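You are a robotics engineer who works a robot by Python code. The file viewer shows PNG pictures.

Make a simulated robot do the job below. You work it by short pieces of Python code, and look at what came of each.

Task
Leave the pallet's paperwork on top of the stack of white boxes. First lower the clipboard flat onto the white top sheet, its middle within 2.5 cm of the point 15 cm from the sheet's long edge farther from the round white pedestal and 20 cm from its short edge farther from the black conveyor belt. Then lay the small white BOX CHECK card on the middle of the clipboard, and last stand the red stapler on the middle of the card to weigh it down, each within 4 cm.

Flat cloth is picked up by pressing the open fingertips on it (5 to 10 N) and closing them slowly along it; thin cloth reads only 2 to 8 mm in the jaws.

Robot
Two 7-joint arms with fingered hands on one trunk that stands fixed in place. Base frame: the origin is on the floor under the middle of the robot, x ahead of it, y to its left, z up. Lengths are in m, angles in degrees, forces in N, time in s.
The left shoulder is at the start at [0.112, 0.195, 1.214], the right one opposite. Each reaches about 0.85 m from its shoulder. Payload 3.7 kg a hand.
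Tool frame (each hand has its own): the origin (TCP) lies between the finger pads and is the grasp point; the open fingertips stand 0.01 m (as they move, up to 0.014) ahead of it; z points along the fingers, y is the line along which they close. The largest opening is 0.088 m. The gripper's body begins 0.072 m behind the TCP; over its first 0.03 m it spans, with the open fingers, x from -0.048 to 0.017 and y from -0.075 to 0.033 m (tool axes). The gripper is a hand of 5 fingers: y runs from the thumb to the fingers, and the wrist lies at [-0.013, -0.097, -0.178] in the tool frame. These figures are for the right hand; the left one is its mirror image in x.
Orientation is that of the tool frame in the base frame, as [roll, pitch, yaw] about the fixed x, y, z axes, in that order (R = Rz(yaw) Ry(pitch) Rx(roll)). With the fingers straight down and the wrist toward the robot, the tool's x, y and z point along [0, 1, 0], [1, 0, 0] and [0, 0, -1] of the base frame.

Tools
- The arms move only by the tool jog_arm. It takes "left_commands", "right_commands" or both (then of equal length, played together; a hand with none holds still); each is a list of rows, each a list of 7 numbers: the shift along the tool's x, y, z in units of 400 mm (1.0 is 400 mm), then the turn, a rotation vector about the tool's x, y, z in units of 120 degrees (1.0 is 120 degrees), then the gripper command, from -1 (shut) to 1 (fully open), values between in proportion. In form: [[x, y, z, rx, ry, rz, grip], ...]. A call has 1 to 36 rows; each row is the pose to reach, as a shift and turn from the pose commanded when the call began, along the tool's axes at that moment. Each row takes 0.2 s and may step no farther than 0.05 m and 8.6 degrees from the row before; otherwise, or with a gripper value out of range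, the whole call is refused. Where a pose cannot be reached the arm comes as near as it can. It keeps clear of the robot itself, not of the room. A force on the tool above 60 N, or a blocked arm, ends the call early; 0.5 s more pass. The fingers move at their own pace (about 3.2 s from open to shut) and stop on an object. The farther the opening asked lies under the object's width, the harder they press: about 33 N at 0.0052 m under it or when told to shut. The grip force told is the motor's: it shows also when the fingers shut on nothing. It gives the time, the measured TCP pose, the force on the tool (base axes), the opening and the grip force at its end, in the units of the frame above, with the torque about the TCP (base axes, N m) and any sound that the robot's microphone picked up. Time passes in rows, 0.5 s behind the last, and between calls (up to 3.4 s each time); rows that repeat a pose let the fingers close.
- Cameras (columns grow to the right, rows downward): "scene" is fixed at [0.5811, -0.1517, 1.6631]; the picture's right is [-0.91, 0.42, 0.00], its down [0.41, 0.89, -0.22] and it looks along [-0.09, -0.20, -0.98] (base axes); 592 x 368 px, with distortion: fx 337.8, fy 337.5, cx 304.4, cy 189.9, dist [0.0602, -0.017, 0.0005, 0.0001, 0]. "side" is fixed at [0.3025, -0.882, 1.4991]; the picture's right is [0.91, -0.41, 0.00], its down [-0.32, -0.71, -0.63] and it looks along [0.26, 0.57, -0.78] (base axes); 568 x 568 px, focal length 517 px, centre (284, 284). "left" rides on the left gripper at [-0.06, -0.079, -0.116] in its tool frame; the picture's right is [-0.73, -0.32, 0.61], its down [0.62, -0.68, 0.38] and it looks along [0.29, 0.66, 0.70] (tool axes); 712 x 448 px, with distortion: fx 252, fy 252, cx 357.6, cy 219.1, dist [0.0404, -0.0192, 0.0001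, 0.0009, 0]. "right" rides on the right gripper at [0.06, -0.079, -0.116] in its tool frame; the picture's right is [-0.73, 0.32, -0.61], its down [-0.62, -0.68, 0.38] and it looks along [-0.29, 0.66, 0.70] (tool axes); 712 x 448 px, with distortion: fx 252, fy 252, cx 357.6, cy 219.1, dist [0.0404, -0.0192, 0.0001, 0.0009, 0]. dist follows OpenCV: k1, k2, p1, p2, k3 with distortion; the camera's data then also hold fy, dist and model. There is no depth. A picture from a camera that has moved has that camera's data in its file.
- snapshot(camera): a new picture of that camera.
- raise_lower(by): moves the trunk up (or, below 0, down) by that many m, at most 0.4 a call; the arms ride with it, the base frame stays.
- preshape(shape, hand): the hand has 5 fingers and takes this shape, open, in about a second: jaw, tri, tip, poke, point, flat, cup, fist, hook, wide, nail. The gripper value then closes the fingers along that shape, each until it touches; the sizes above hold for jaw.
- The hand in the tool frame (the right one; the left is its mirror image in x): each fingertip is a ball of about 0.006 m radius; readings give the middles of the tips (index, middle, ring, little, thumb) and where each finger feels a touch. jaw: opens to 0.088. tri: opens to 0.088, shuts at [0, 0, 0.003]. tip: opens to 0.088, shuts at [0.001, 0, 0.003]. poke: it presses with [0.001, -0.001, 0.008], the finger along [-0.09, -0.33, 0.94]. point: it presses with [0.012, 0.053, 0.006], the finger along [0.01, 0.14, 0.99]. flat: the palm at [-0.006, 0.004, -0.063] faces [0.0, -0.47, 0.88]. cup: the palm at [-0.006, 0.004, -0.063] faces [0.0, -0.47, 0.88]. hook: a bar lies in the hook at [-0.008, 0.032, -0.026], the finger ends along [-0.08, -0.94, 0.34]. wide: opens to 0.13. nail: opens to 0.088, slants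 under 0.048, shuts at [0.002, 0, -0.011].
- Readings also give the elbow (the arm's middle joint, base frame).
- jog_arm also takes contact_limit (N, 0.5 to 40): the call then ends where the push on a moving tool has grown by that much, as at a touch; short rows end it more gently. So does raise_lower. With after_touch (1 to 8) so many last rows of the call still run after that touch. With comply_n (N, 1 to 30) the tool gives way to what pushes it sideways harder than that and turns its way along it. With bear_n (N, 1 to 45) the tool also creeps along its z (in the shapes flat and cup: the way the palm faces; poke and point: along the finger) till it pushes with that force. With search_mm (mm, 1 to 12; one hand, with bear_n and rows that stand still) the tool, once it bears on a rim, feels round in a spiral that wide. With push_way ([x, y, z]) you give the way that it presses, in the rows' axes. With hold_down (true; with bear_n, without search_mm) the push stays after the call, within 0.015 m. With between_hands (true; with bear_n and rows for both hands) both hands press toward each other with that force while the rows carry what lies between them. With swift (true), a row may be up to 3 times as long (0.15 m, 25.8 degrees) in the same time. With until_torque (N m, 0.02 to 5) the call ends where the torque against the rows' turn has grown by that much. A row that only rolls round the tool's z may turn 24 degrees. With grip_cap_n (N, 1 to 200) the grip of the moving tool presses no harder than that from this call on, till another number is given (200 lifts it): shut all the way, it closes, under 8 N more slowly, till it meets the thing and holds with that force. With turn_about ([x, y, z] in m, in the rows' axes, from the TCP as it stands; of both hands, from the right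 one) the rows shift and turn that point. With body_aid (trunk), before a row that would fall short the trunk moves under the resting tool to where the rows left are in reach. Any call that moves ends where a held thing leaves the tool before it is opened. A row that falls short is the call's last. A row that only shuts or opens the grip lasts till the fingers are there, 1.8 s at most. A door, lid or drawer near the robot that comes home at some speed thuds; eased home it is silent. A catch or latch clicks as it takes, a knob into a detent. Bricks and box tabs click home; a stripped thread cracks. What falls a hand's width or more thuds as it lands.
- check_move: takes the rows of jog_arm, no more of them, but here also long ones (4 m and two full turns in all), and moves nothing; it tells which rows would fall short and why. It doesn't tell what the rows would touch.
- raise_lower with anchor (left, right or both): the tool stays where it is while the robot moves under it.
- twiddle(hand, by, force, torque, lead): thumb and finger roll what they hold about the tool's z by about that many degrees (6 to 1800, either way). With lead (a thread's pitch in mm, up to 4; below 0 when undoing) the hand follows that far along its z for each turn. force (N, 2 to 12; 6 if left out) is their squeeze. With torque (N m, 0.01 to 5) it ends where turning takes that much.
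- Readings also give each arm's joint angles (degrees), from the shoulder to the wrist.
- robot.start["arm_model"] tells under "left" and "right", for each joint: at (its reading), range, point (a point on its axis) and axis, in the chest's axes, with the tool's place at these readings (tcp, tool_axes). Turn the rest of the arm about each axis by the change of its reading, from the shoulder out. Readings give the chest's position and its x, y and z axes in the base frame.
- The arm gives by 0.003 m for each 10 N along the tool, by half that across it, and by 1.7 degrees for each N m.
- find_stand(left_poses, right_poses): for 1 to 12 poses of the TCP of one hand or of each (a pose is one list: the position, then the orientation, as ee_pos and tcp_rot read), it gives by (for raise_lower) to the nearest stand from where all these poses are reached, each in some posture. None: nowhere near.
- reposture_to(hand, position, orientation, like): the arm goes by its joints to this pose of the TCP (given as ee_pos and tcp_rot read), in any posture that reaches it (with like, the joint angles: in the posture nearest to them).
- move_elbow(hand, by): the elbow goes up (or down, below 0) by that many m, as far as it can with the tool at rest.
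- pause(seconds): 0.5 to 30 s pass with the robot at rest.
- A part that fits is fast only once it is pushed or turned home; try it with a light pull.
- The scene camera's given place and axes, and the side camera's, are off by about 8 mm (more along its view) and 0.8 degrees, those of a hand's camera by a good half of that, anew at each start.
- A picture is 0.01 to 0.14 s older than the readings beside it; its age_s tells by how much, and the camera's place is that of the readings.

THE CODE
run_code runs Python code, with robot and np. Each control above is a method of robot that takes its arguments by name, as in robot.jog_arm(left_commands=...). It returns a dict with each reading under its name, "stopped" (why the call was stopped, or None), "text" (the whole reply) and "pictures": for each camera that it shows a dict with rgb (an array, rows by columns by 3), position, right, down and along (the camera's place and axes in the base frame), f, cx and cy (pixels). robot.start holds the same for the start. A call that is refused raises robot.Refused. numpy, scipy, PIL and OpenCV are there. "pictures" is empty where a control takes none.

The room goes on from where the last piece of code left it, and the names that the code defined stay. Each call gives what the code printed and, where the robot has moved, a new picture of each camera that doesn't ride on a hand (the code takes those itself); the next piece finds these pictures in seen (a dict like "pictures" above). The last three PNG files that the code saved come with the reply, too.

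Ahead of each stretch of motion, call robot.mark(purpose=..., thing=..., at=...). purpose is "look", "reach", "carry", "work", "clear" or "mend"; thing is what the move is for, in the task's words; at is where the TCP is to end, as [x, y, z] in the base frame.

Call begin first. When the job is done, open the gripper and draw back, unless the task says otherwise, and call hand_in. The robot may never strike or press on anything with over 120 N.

Request:
begin()

```text
The code runs in /workdir/runs/start0.
time_s: 0.0
left_ee_pos: [0.5974, -0.0066, 1.0003]
left_tcp_rot: [180.0, 0.1, 90.0]
left_wrist_force: [-0.1, -0.2, -0.3]
left_torque: [-0.01, -0.02, -0.03]
left_opening: 0.0876
left_grip_force: 0.0
left_shape: jaw
left_fingertips: [[-0.0048, 0.0489, 0.0017], [0.0092, 0.0499, 0.003], [0.0229, 0.0501, -0.0003], [0.036, 0.048, -0.0163], [0.0005, -0.0506, 0.0007]]
left_joint angles: [63.0, 12.3, -49.6, 105.9, 19.3, -105.1, 53.3]
left_elbow: [0.3794, 0.2426, 1.0225]
right_ee_pos: [0.284, -0.4101, 0.9333]
right_tcp_rot: [180.0, 0.0, 90.1]
right_wrist_force: [-0.9, -0.2, -1.1]
right_torque: [0.01, 0.0, -0.01]
right_opening: 0.0877
right_grip_force: 0.1
right_shape: jaw
right_fingertips: [[0.0056, 0.0494, 0.0026], [-0.0091, 0.0507, 0.0035], [-0.0225, 0.0502, 0.0003], [-0.0354, 0.0476, -0.0165], [0.0004, -0.0499, 0.0008]]
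right_joint angles: [47.7, 127.1, -90.3, 143.0, -5.5, -15.9, 95.1]
right_elbow: [0.007, -0.4786, 1.3566]
trunk travel left (down, up): [-0.234, 0.182]
chest position: [0.0926, -0.0007, 1.2186]
chest axes: [[0.9783, 0.0002, -0.207], [-0.0002, 1.0, 0.0], [0.207, 0.0, 0.9783]]
at 0 s; pictures: scene, side
```

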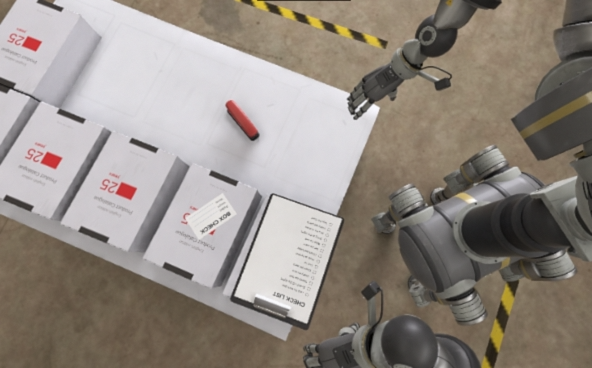

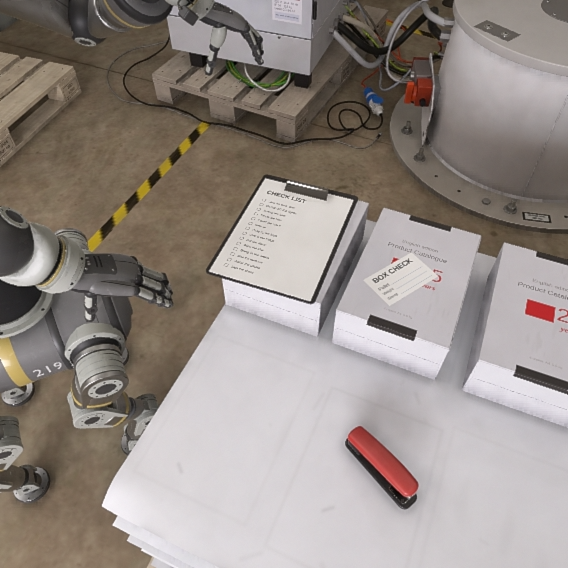

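```python
from PIL import Image
import cv2, json
print(robot.start.keys())
P={}
for c in ['scene','side','left','right']:
    r=robot.snapshot(camera=c)
    p=r['pictures'][c]; P[c]=p
    print(c,{k:v for k,v in p.items() if k!='rgb'})
def save(p,name,s=2,box=None):
    im=p['rgb'] if isinstance(p,dict) else p
    if box: im=im[box[1]:box[3],box[0]:box[2]]
    Image.fromarray(im).resize((int(im.shape[1]*s),int(im.shape[0]*s)),Image.BICUBIC).save(name)
save(P['scene'],'scene.png',2.5);save(P['left'],'left.png',2);save(P['right'],'right.png',2)
print(robot.start['arm_model'])
```

```text
dict_keys(['stopped', 'text', 'time_s', 'left_ee_pos', 'left_tcp_rot', 'left_wrist_force', 'left_torque', 'left_opening', 'left_grip_force', 'left_shape', 'left_fingertips', 'left_joint angles', 'left_elbow', 'right_ee_pos', 'right_tcp_rot', 'right_wrist_force', 'right_torque', 'right_opening', 'right_grip_force', 'right_shape', 'right_fingertips', 'right_joint angles', 'right_elbow', 'trunk travel left (down, up)', 'chest position', 'chest axes', 'pictures', 'arm_model'])
scene {'position': array([ 0.5811, -0.1517,  1.6631]), 'right': array([-0.9071,  0.421 ,  0.    ]), 'down': array([ 0.411 ,  0.8855, -0.2167]), 'along': array([-0.0912, -0.1966, -0.9762]), 'f': 337.8, 'cx': 304.4, 'cy': 189.9, 'fy': 337.5, 'dist': array([ 0.0602, -0.017 ,  0.0005,  0.0001,  0.    ]), 'model': 'radial', 'age_s': 0.083}
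side {'position': array([ 0.3025, -0.882 ,  1.4991]), 'right': array([ 0.9103, -0.4139,  0.    ]), 'down': array([-0.323 , -0.7103, -0.6254]), 'along': array([ 0.2589,  0.5693, -0.7803]), 'f': 517.4, 'cx': 284.0, 'cy': 284.0, 'age_s': 0.071}
left {'position': array([ 0.517 , -0.0679,  1.1165]), 'right': array([-0.322 , -0.726 , -0.6076]), 'down': array([-0.6819,  0.6231, -0.383 ]), 'along': array([ 0.6568,  0.291 , -0.6957]), 'f': 252.0, 'cx': 357.6, 'cy': 219.1, 'fy': 252.0, 'dist': array([ 0.0404, -0.0192,  0.0001,  0.0009,  0.    ]), 'model': 'radial', 'age_s': 0.081}
right {'position': array([ 0.2029, -0.3499,  1.0486]), 'right': array([ 0.3236, -0.7273,  0.6053]), 'down': array([-0.6808, -0.6233, -0.3847]), 'along': array([ 0.657 , -0.2876, -0.6968]), 'f': 252.0, 'cx': 357.6, 'cy': 219.1, 'fy': 252.0, 'dist': array([ 0.0404, -0.0192,  0.0001,  0.0009,  0.    ]), 'model': 'radial', 'age_s': 0.08}
{'left': {'at': [63.04, 12.26, -49.64, 105.9, 19.25, -105.11, 53.3], 'range': [[-66.0, 170.0], [-23.0, 147.0], [-147.0, 147.0], [2.0, 144.0], [-164.0, 164.0], [-115.0, 115.0], [-172.0, 172.0]], 'point': [[0.02, 0.125, 0.0], [0.02, 0.195, 0.0], [0.107, 0.2162, -0.0442], [0.323, 0.2433, -0.1323], [0.3697, 0.1672, -0.0814], [0.4077, 0.0054, 0.0452], [0.4492, 0.0055, 0.0091]], 'axis': [[0.0, -1.0, 0.0], [0.4533, 0.0, 0.8913], [-0.871, -0.2123, 0.443], [-0.2229, -0.6328, -0.7416], [-0.1823, 0.7743, -0.6059], [-0.5262, -0.5974, -0.6051], [-0.7544, -0.0005, 0.6565]], 'slides': [False, False, False, False, False, False, False], 'tcp': [0.5394, -0.007, -0.1087], 'tool_axes': [[-0.0003, 1.0, 0.0005], [0.9783, 0.0002, 0.2074], [0.2074, 0.0005, -0.9783]]}, 'right': {'at': [47.7, 127.13, -90.29, 143.0, -5.47, -15.88, 95.06], 'range': [[-66.0, 170.0], [-23.0, 147.0], [-147.0, 147.0], [2.0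, 144.0], [-164.0, 164.0], [-115.0, 115.0], [-172.0, 172.0]], 'point': [[0.02, -0.125, 0.0], [0.02, -0.195, 0.0], [-0.0246, -0.2746, 0.0406], [-0.111, -0.4784, 0.119], [-0.0353, -0.4804, 0.0495], [0.1129, -0.4233, -0.0862], [0.1544, -0.4232, -0.1223]], 'axis': [[0.0, -1.0, 0.0], [-0.6731, 0.0, -0.7396], [-0.4465, -0.7972, 0.4063], [0.676, -0.003, 0.7369], [0.7094, 0.2734, -0.6496], [0.6539, 0.0887, 0.7514], [0.7543, 0.0009, -0.6565]], 'slides': [False, False, False, False, False, False, False], 'tcp': [0.2445, -0.4105, -0.24], 'tool_axes': [[-0.001, 1.0, 0.0002], [0.9783, 0.001, 0.2073], [0.2073, 0.0004, -0.9783]]}}
at 0 s; pictures: scene.png, left.png, right.png
```

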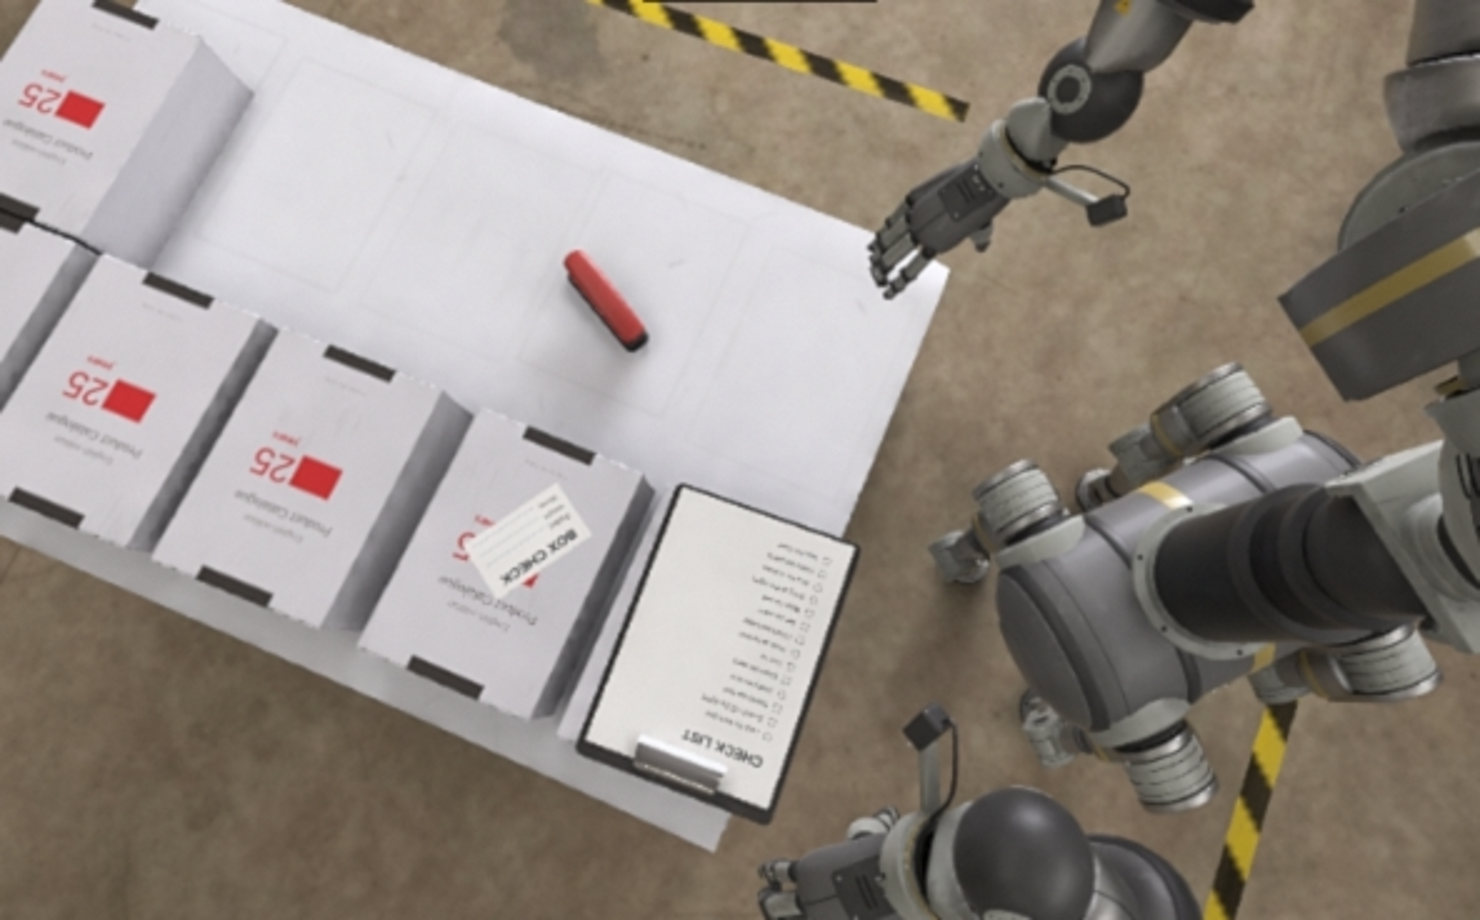

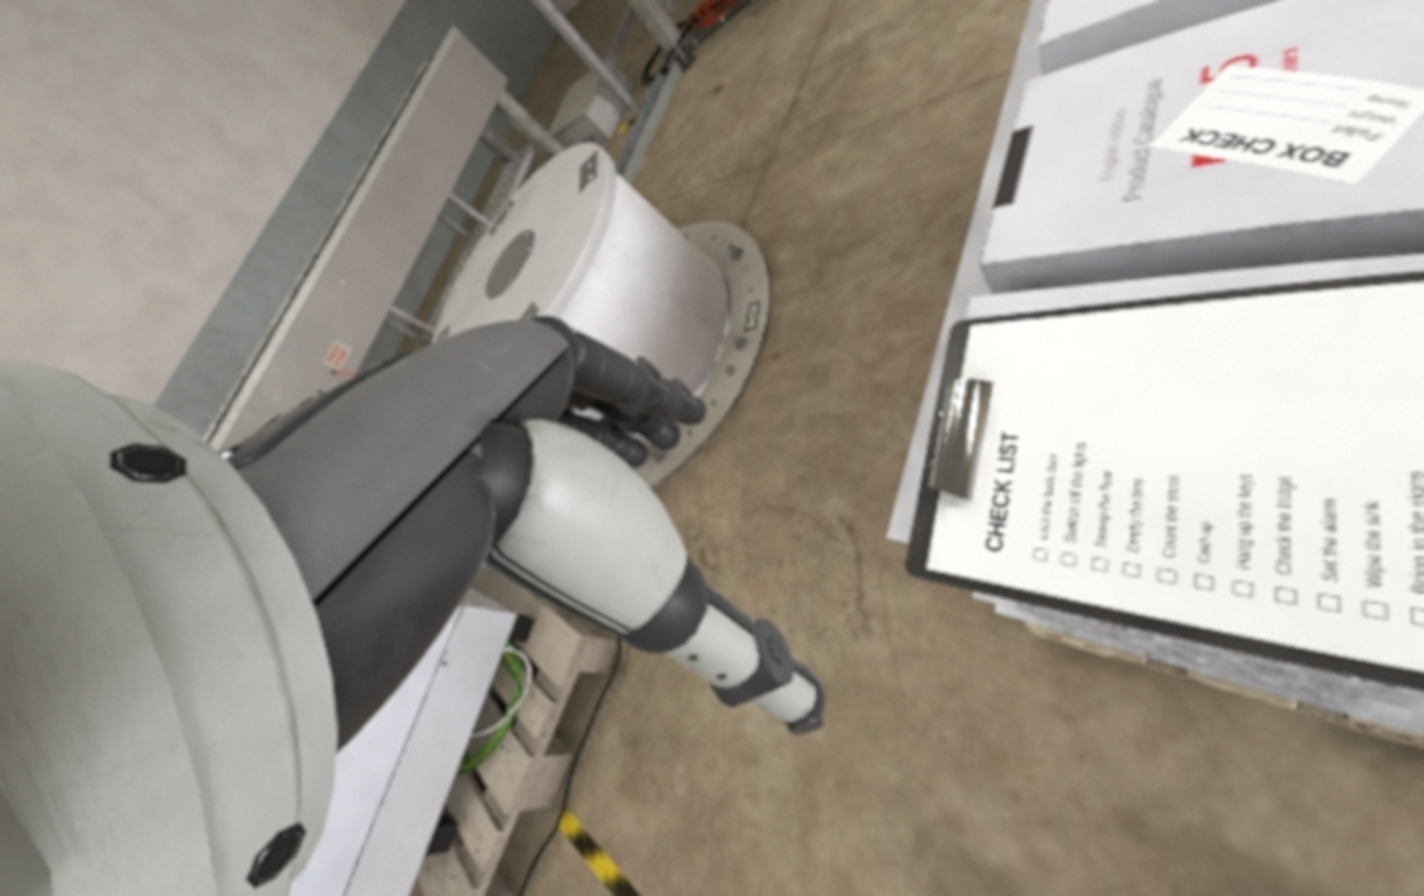

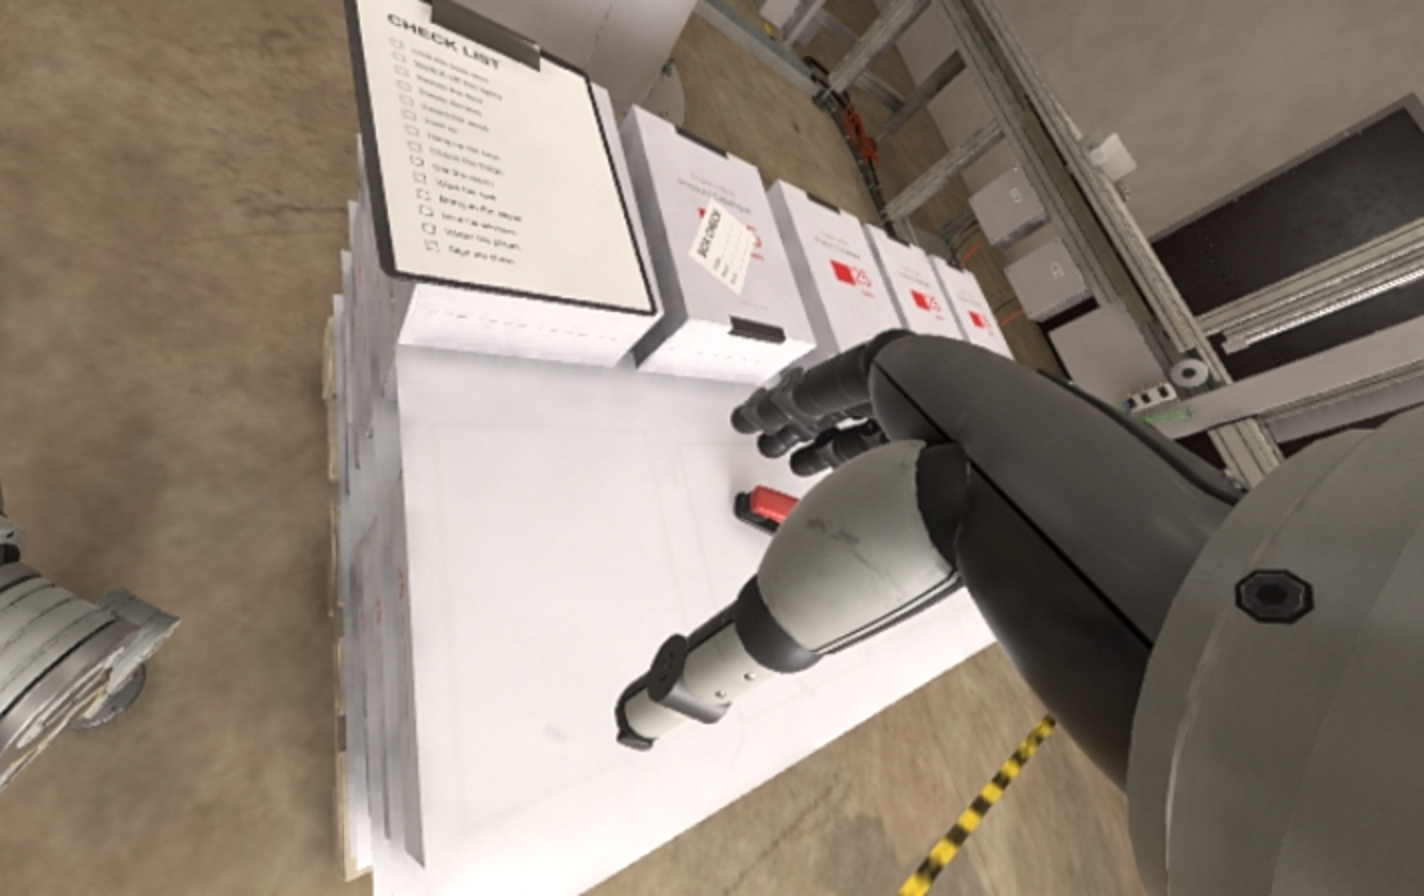

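```python
from PIL import ImageDraw
def zoom(p,name,box,s=6,step=10):
    im=p['rgb'] if isinstance(p,dict) else p
    x0,y0,x1,y1=box
    I=Image.fromarray(im[y0:y1,x0:x1]).resize(((x1-x0)*s,(y1-y0)*s),Image.BICUBIC)
    d=ImageDraw.Draw(I)
    for x in range((x0//step+1)*step,x1,step):
        X=(x-x0+0.5)*s; d.line([(X,0),(X,8)],fill=(0,255,0)); d.text((X-8,9),str(x),fill=(0,160,255))
        for y in range((y0//step+1)*step,y1,step):
            Y=(y-y0+0.5)*s; d.ellipse([X-1,Y-1,X+1,Y+1],fill=(0,200,0))
    for y in range((y0//step+1)*step,y1,step):
        Y=(y-y0+0.5)*s; d.line([(0,Y),(8,Y)],fill=(0,255,0)); d.text((10,Y-5),str(y),fill=(0,160,255))
    I.save(name)
zoom(P['scene'],'a.png',(170,170,360,350),6)
zoom(P['side'],'b.png',(190,160,490,390),5)
save(P['side'],'c.png',2)
```

```text
at 0 s; pictures: a.png, b.png, c.png
```

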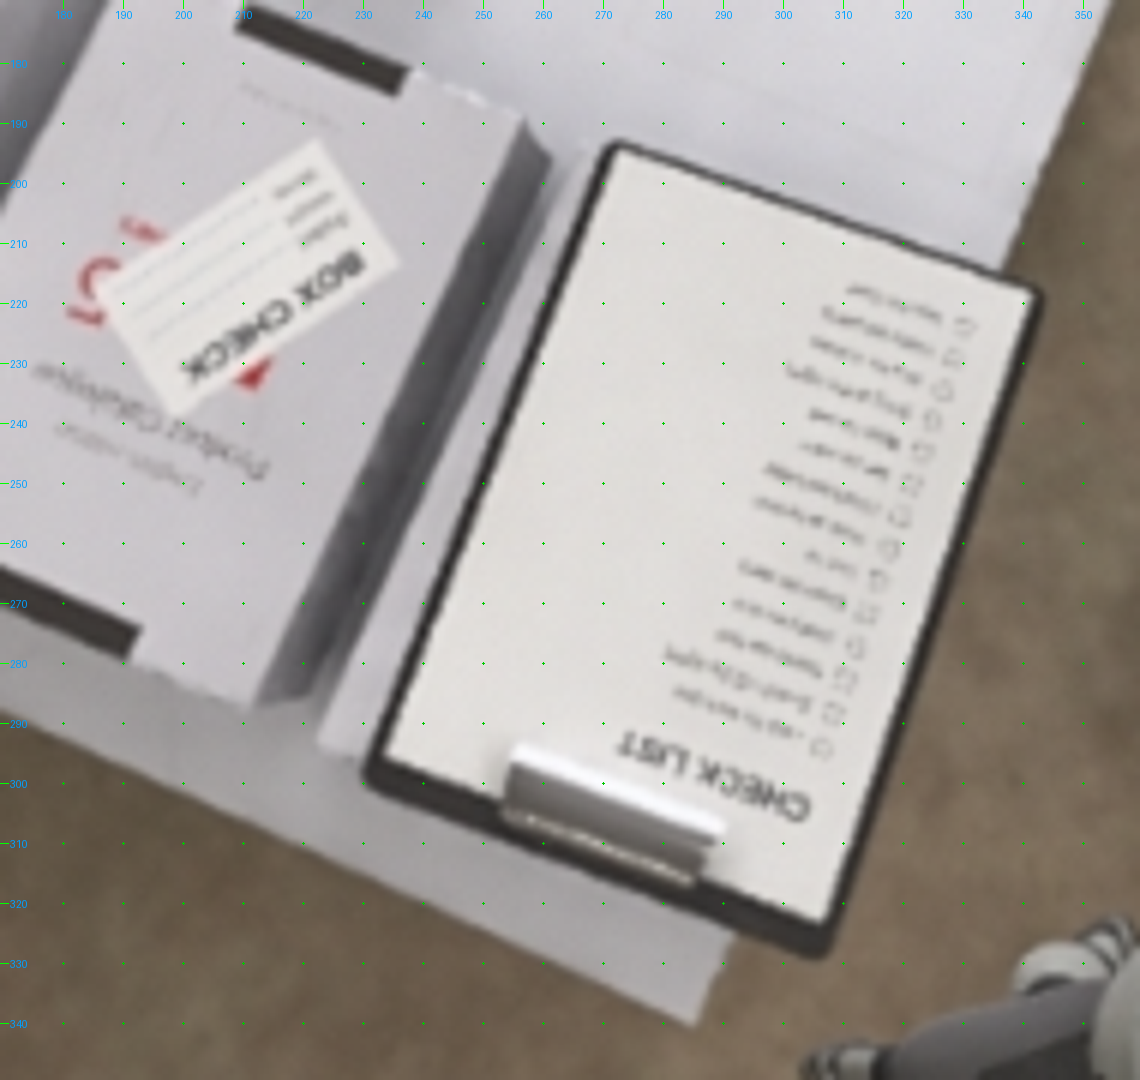

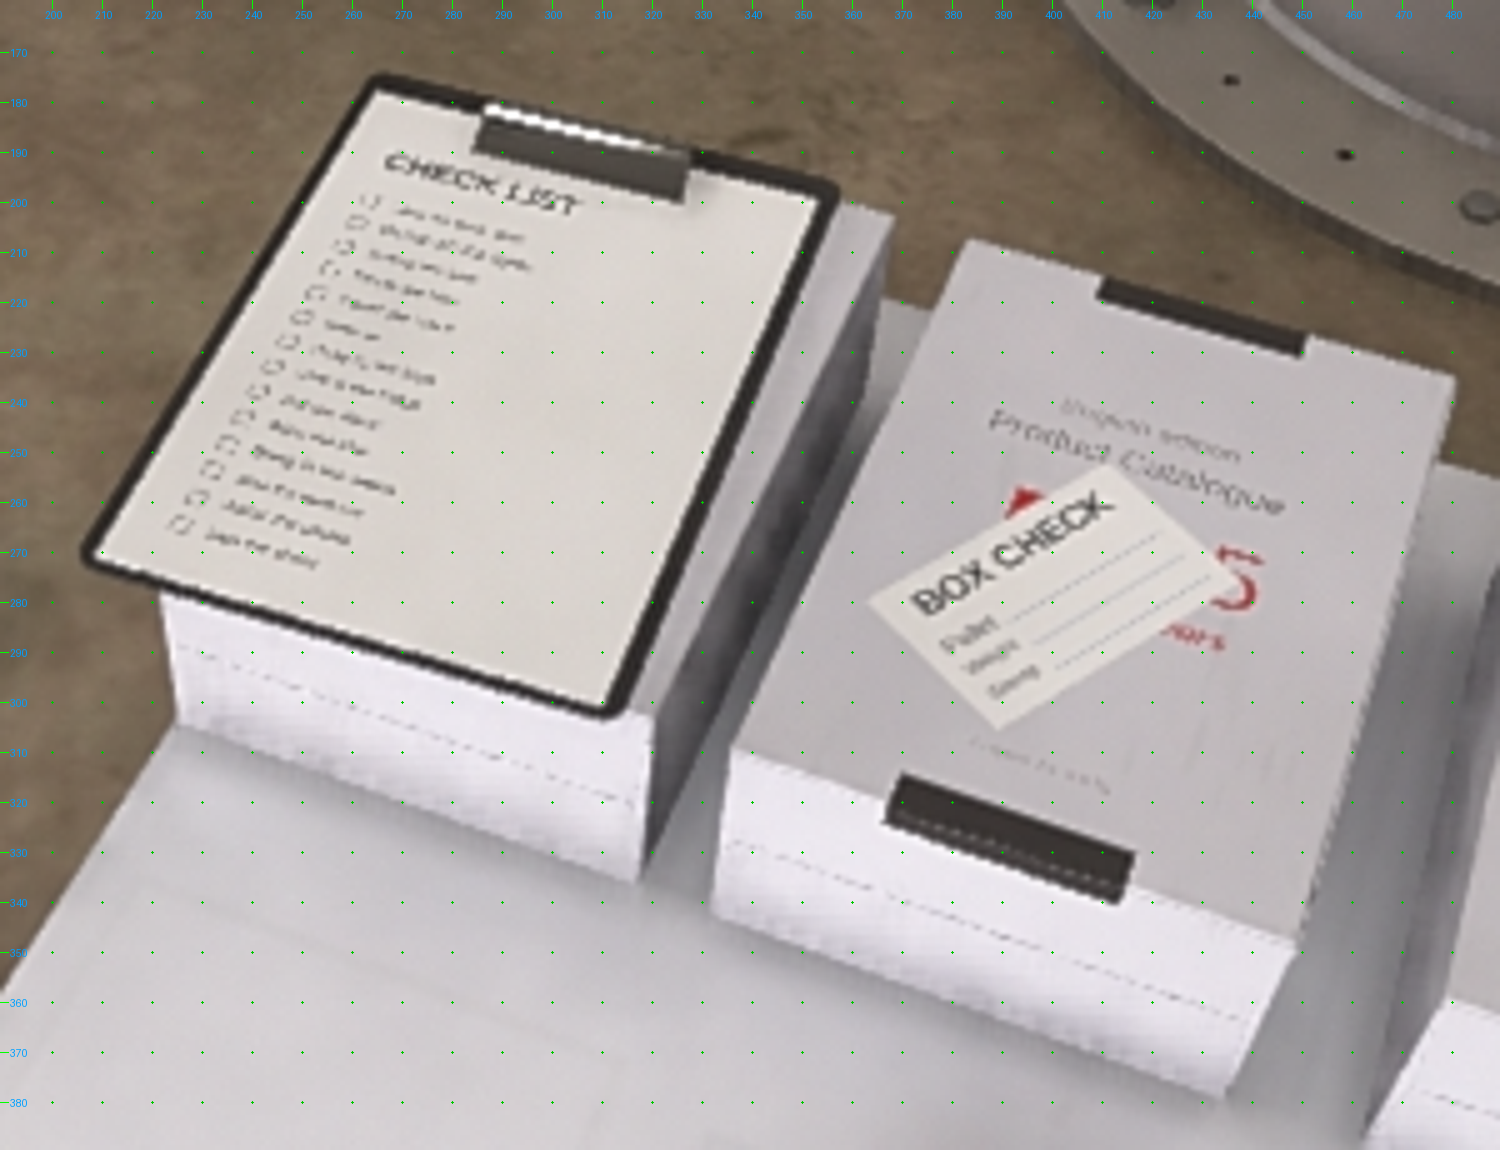

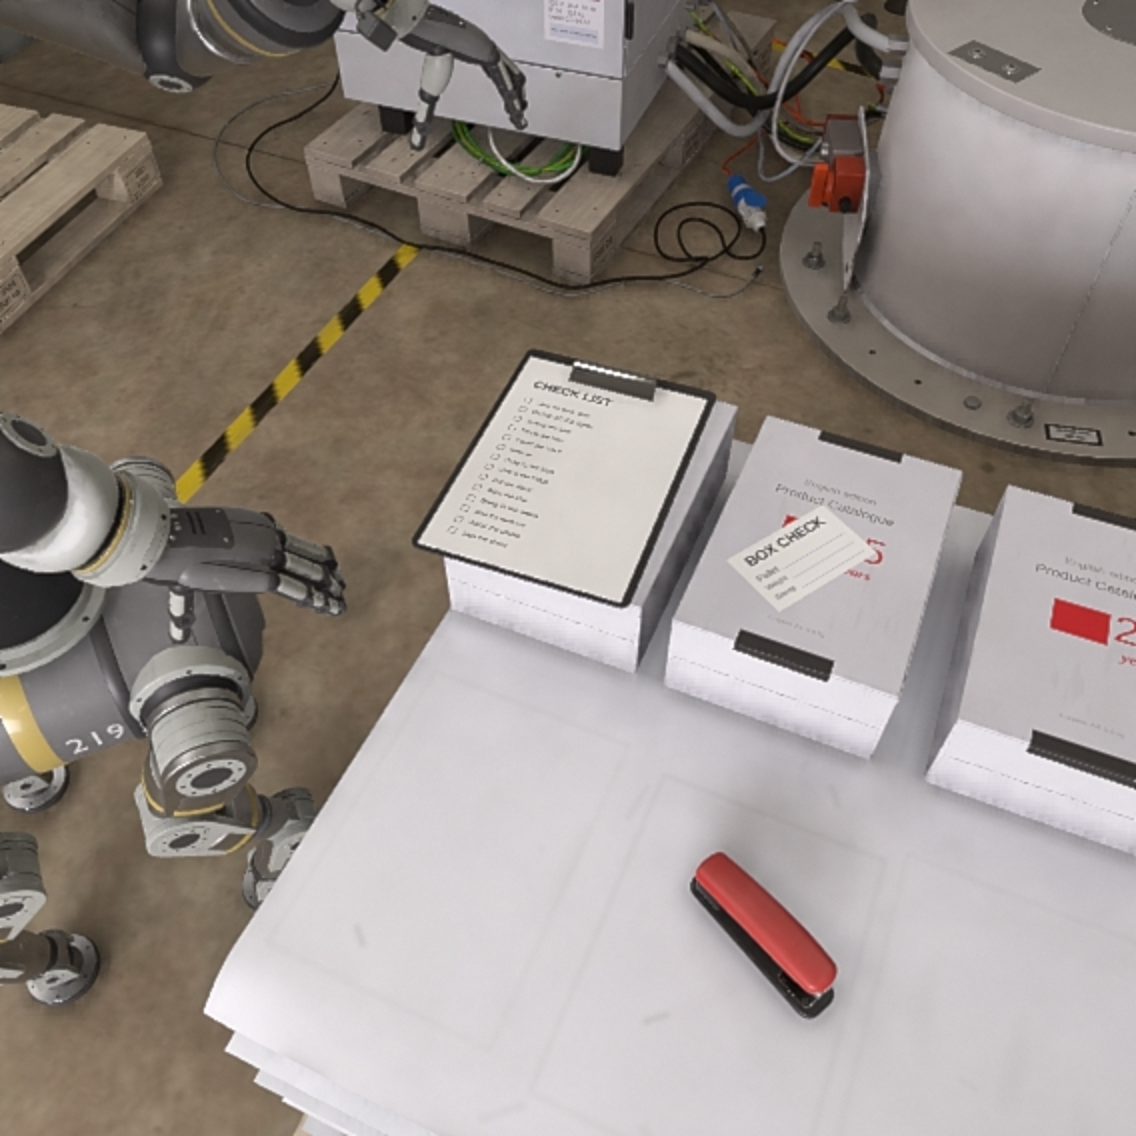

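```python
zoom(P['scene'],'a.png',(200,50,400,220),6)
zoom(P['side'],'b.png',(80,380,440,568),4)
zoom(P['right'],'c.png',(150,0,420,220),5)
```

```text
at 0 s; pictures: a.png, b.png, c.png
```

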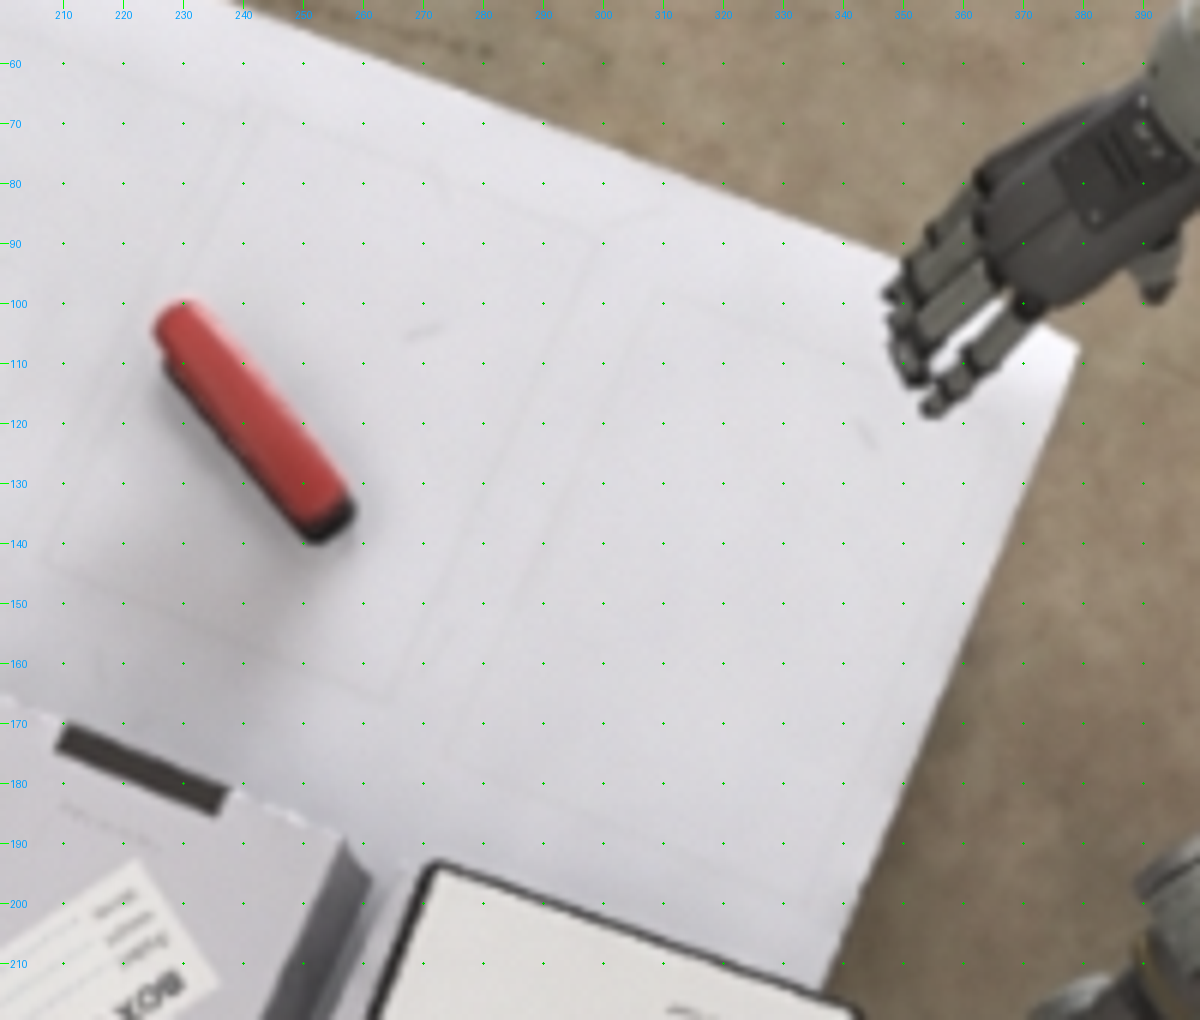

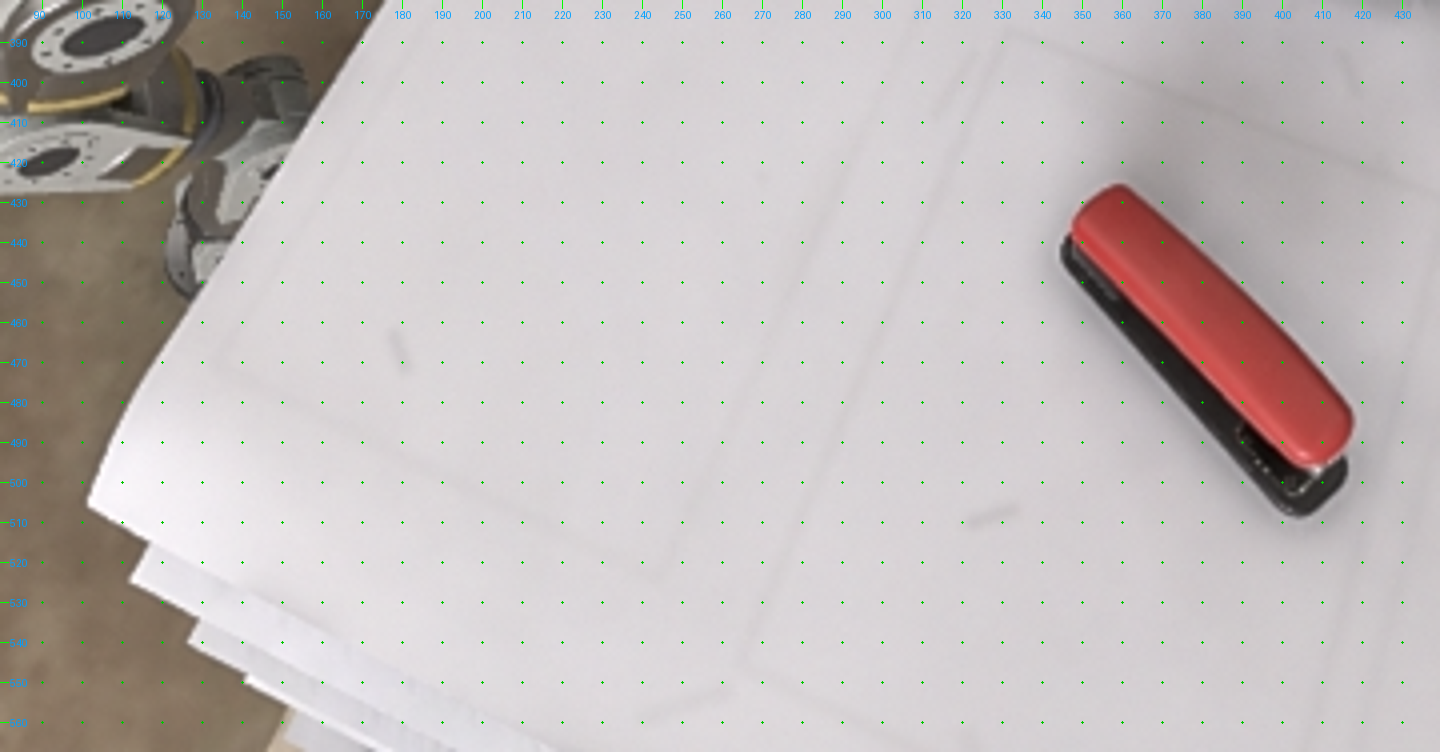

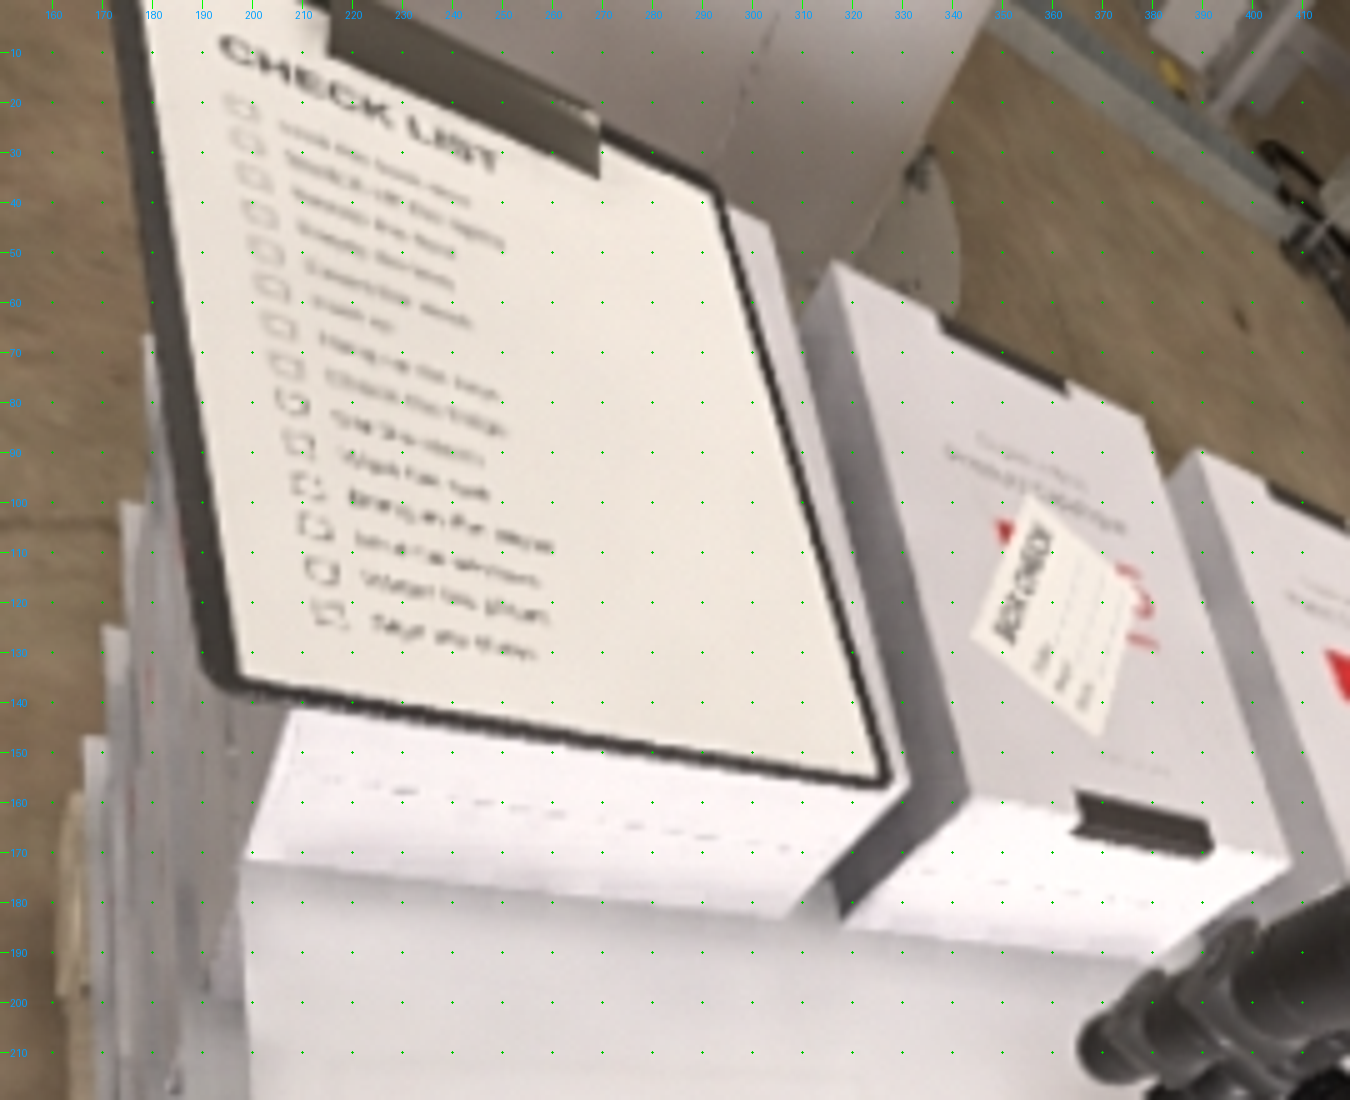

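```python
zoom(P['left'],'a.png',(430,0,712,200),5)
zoom(P['left'],'b.png',(430,130,712,380),5)
zoom(P['right'],'c.png',(150,220,520,448),4)
```

```text
at 0 s; pictures: a.png, b.png, c.png
```

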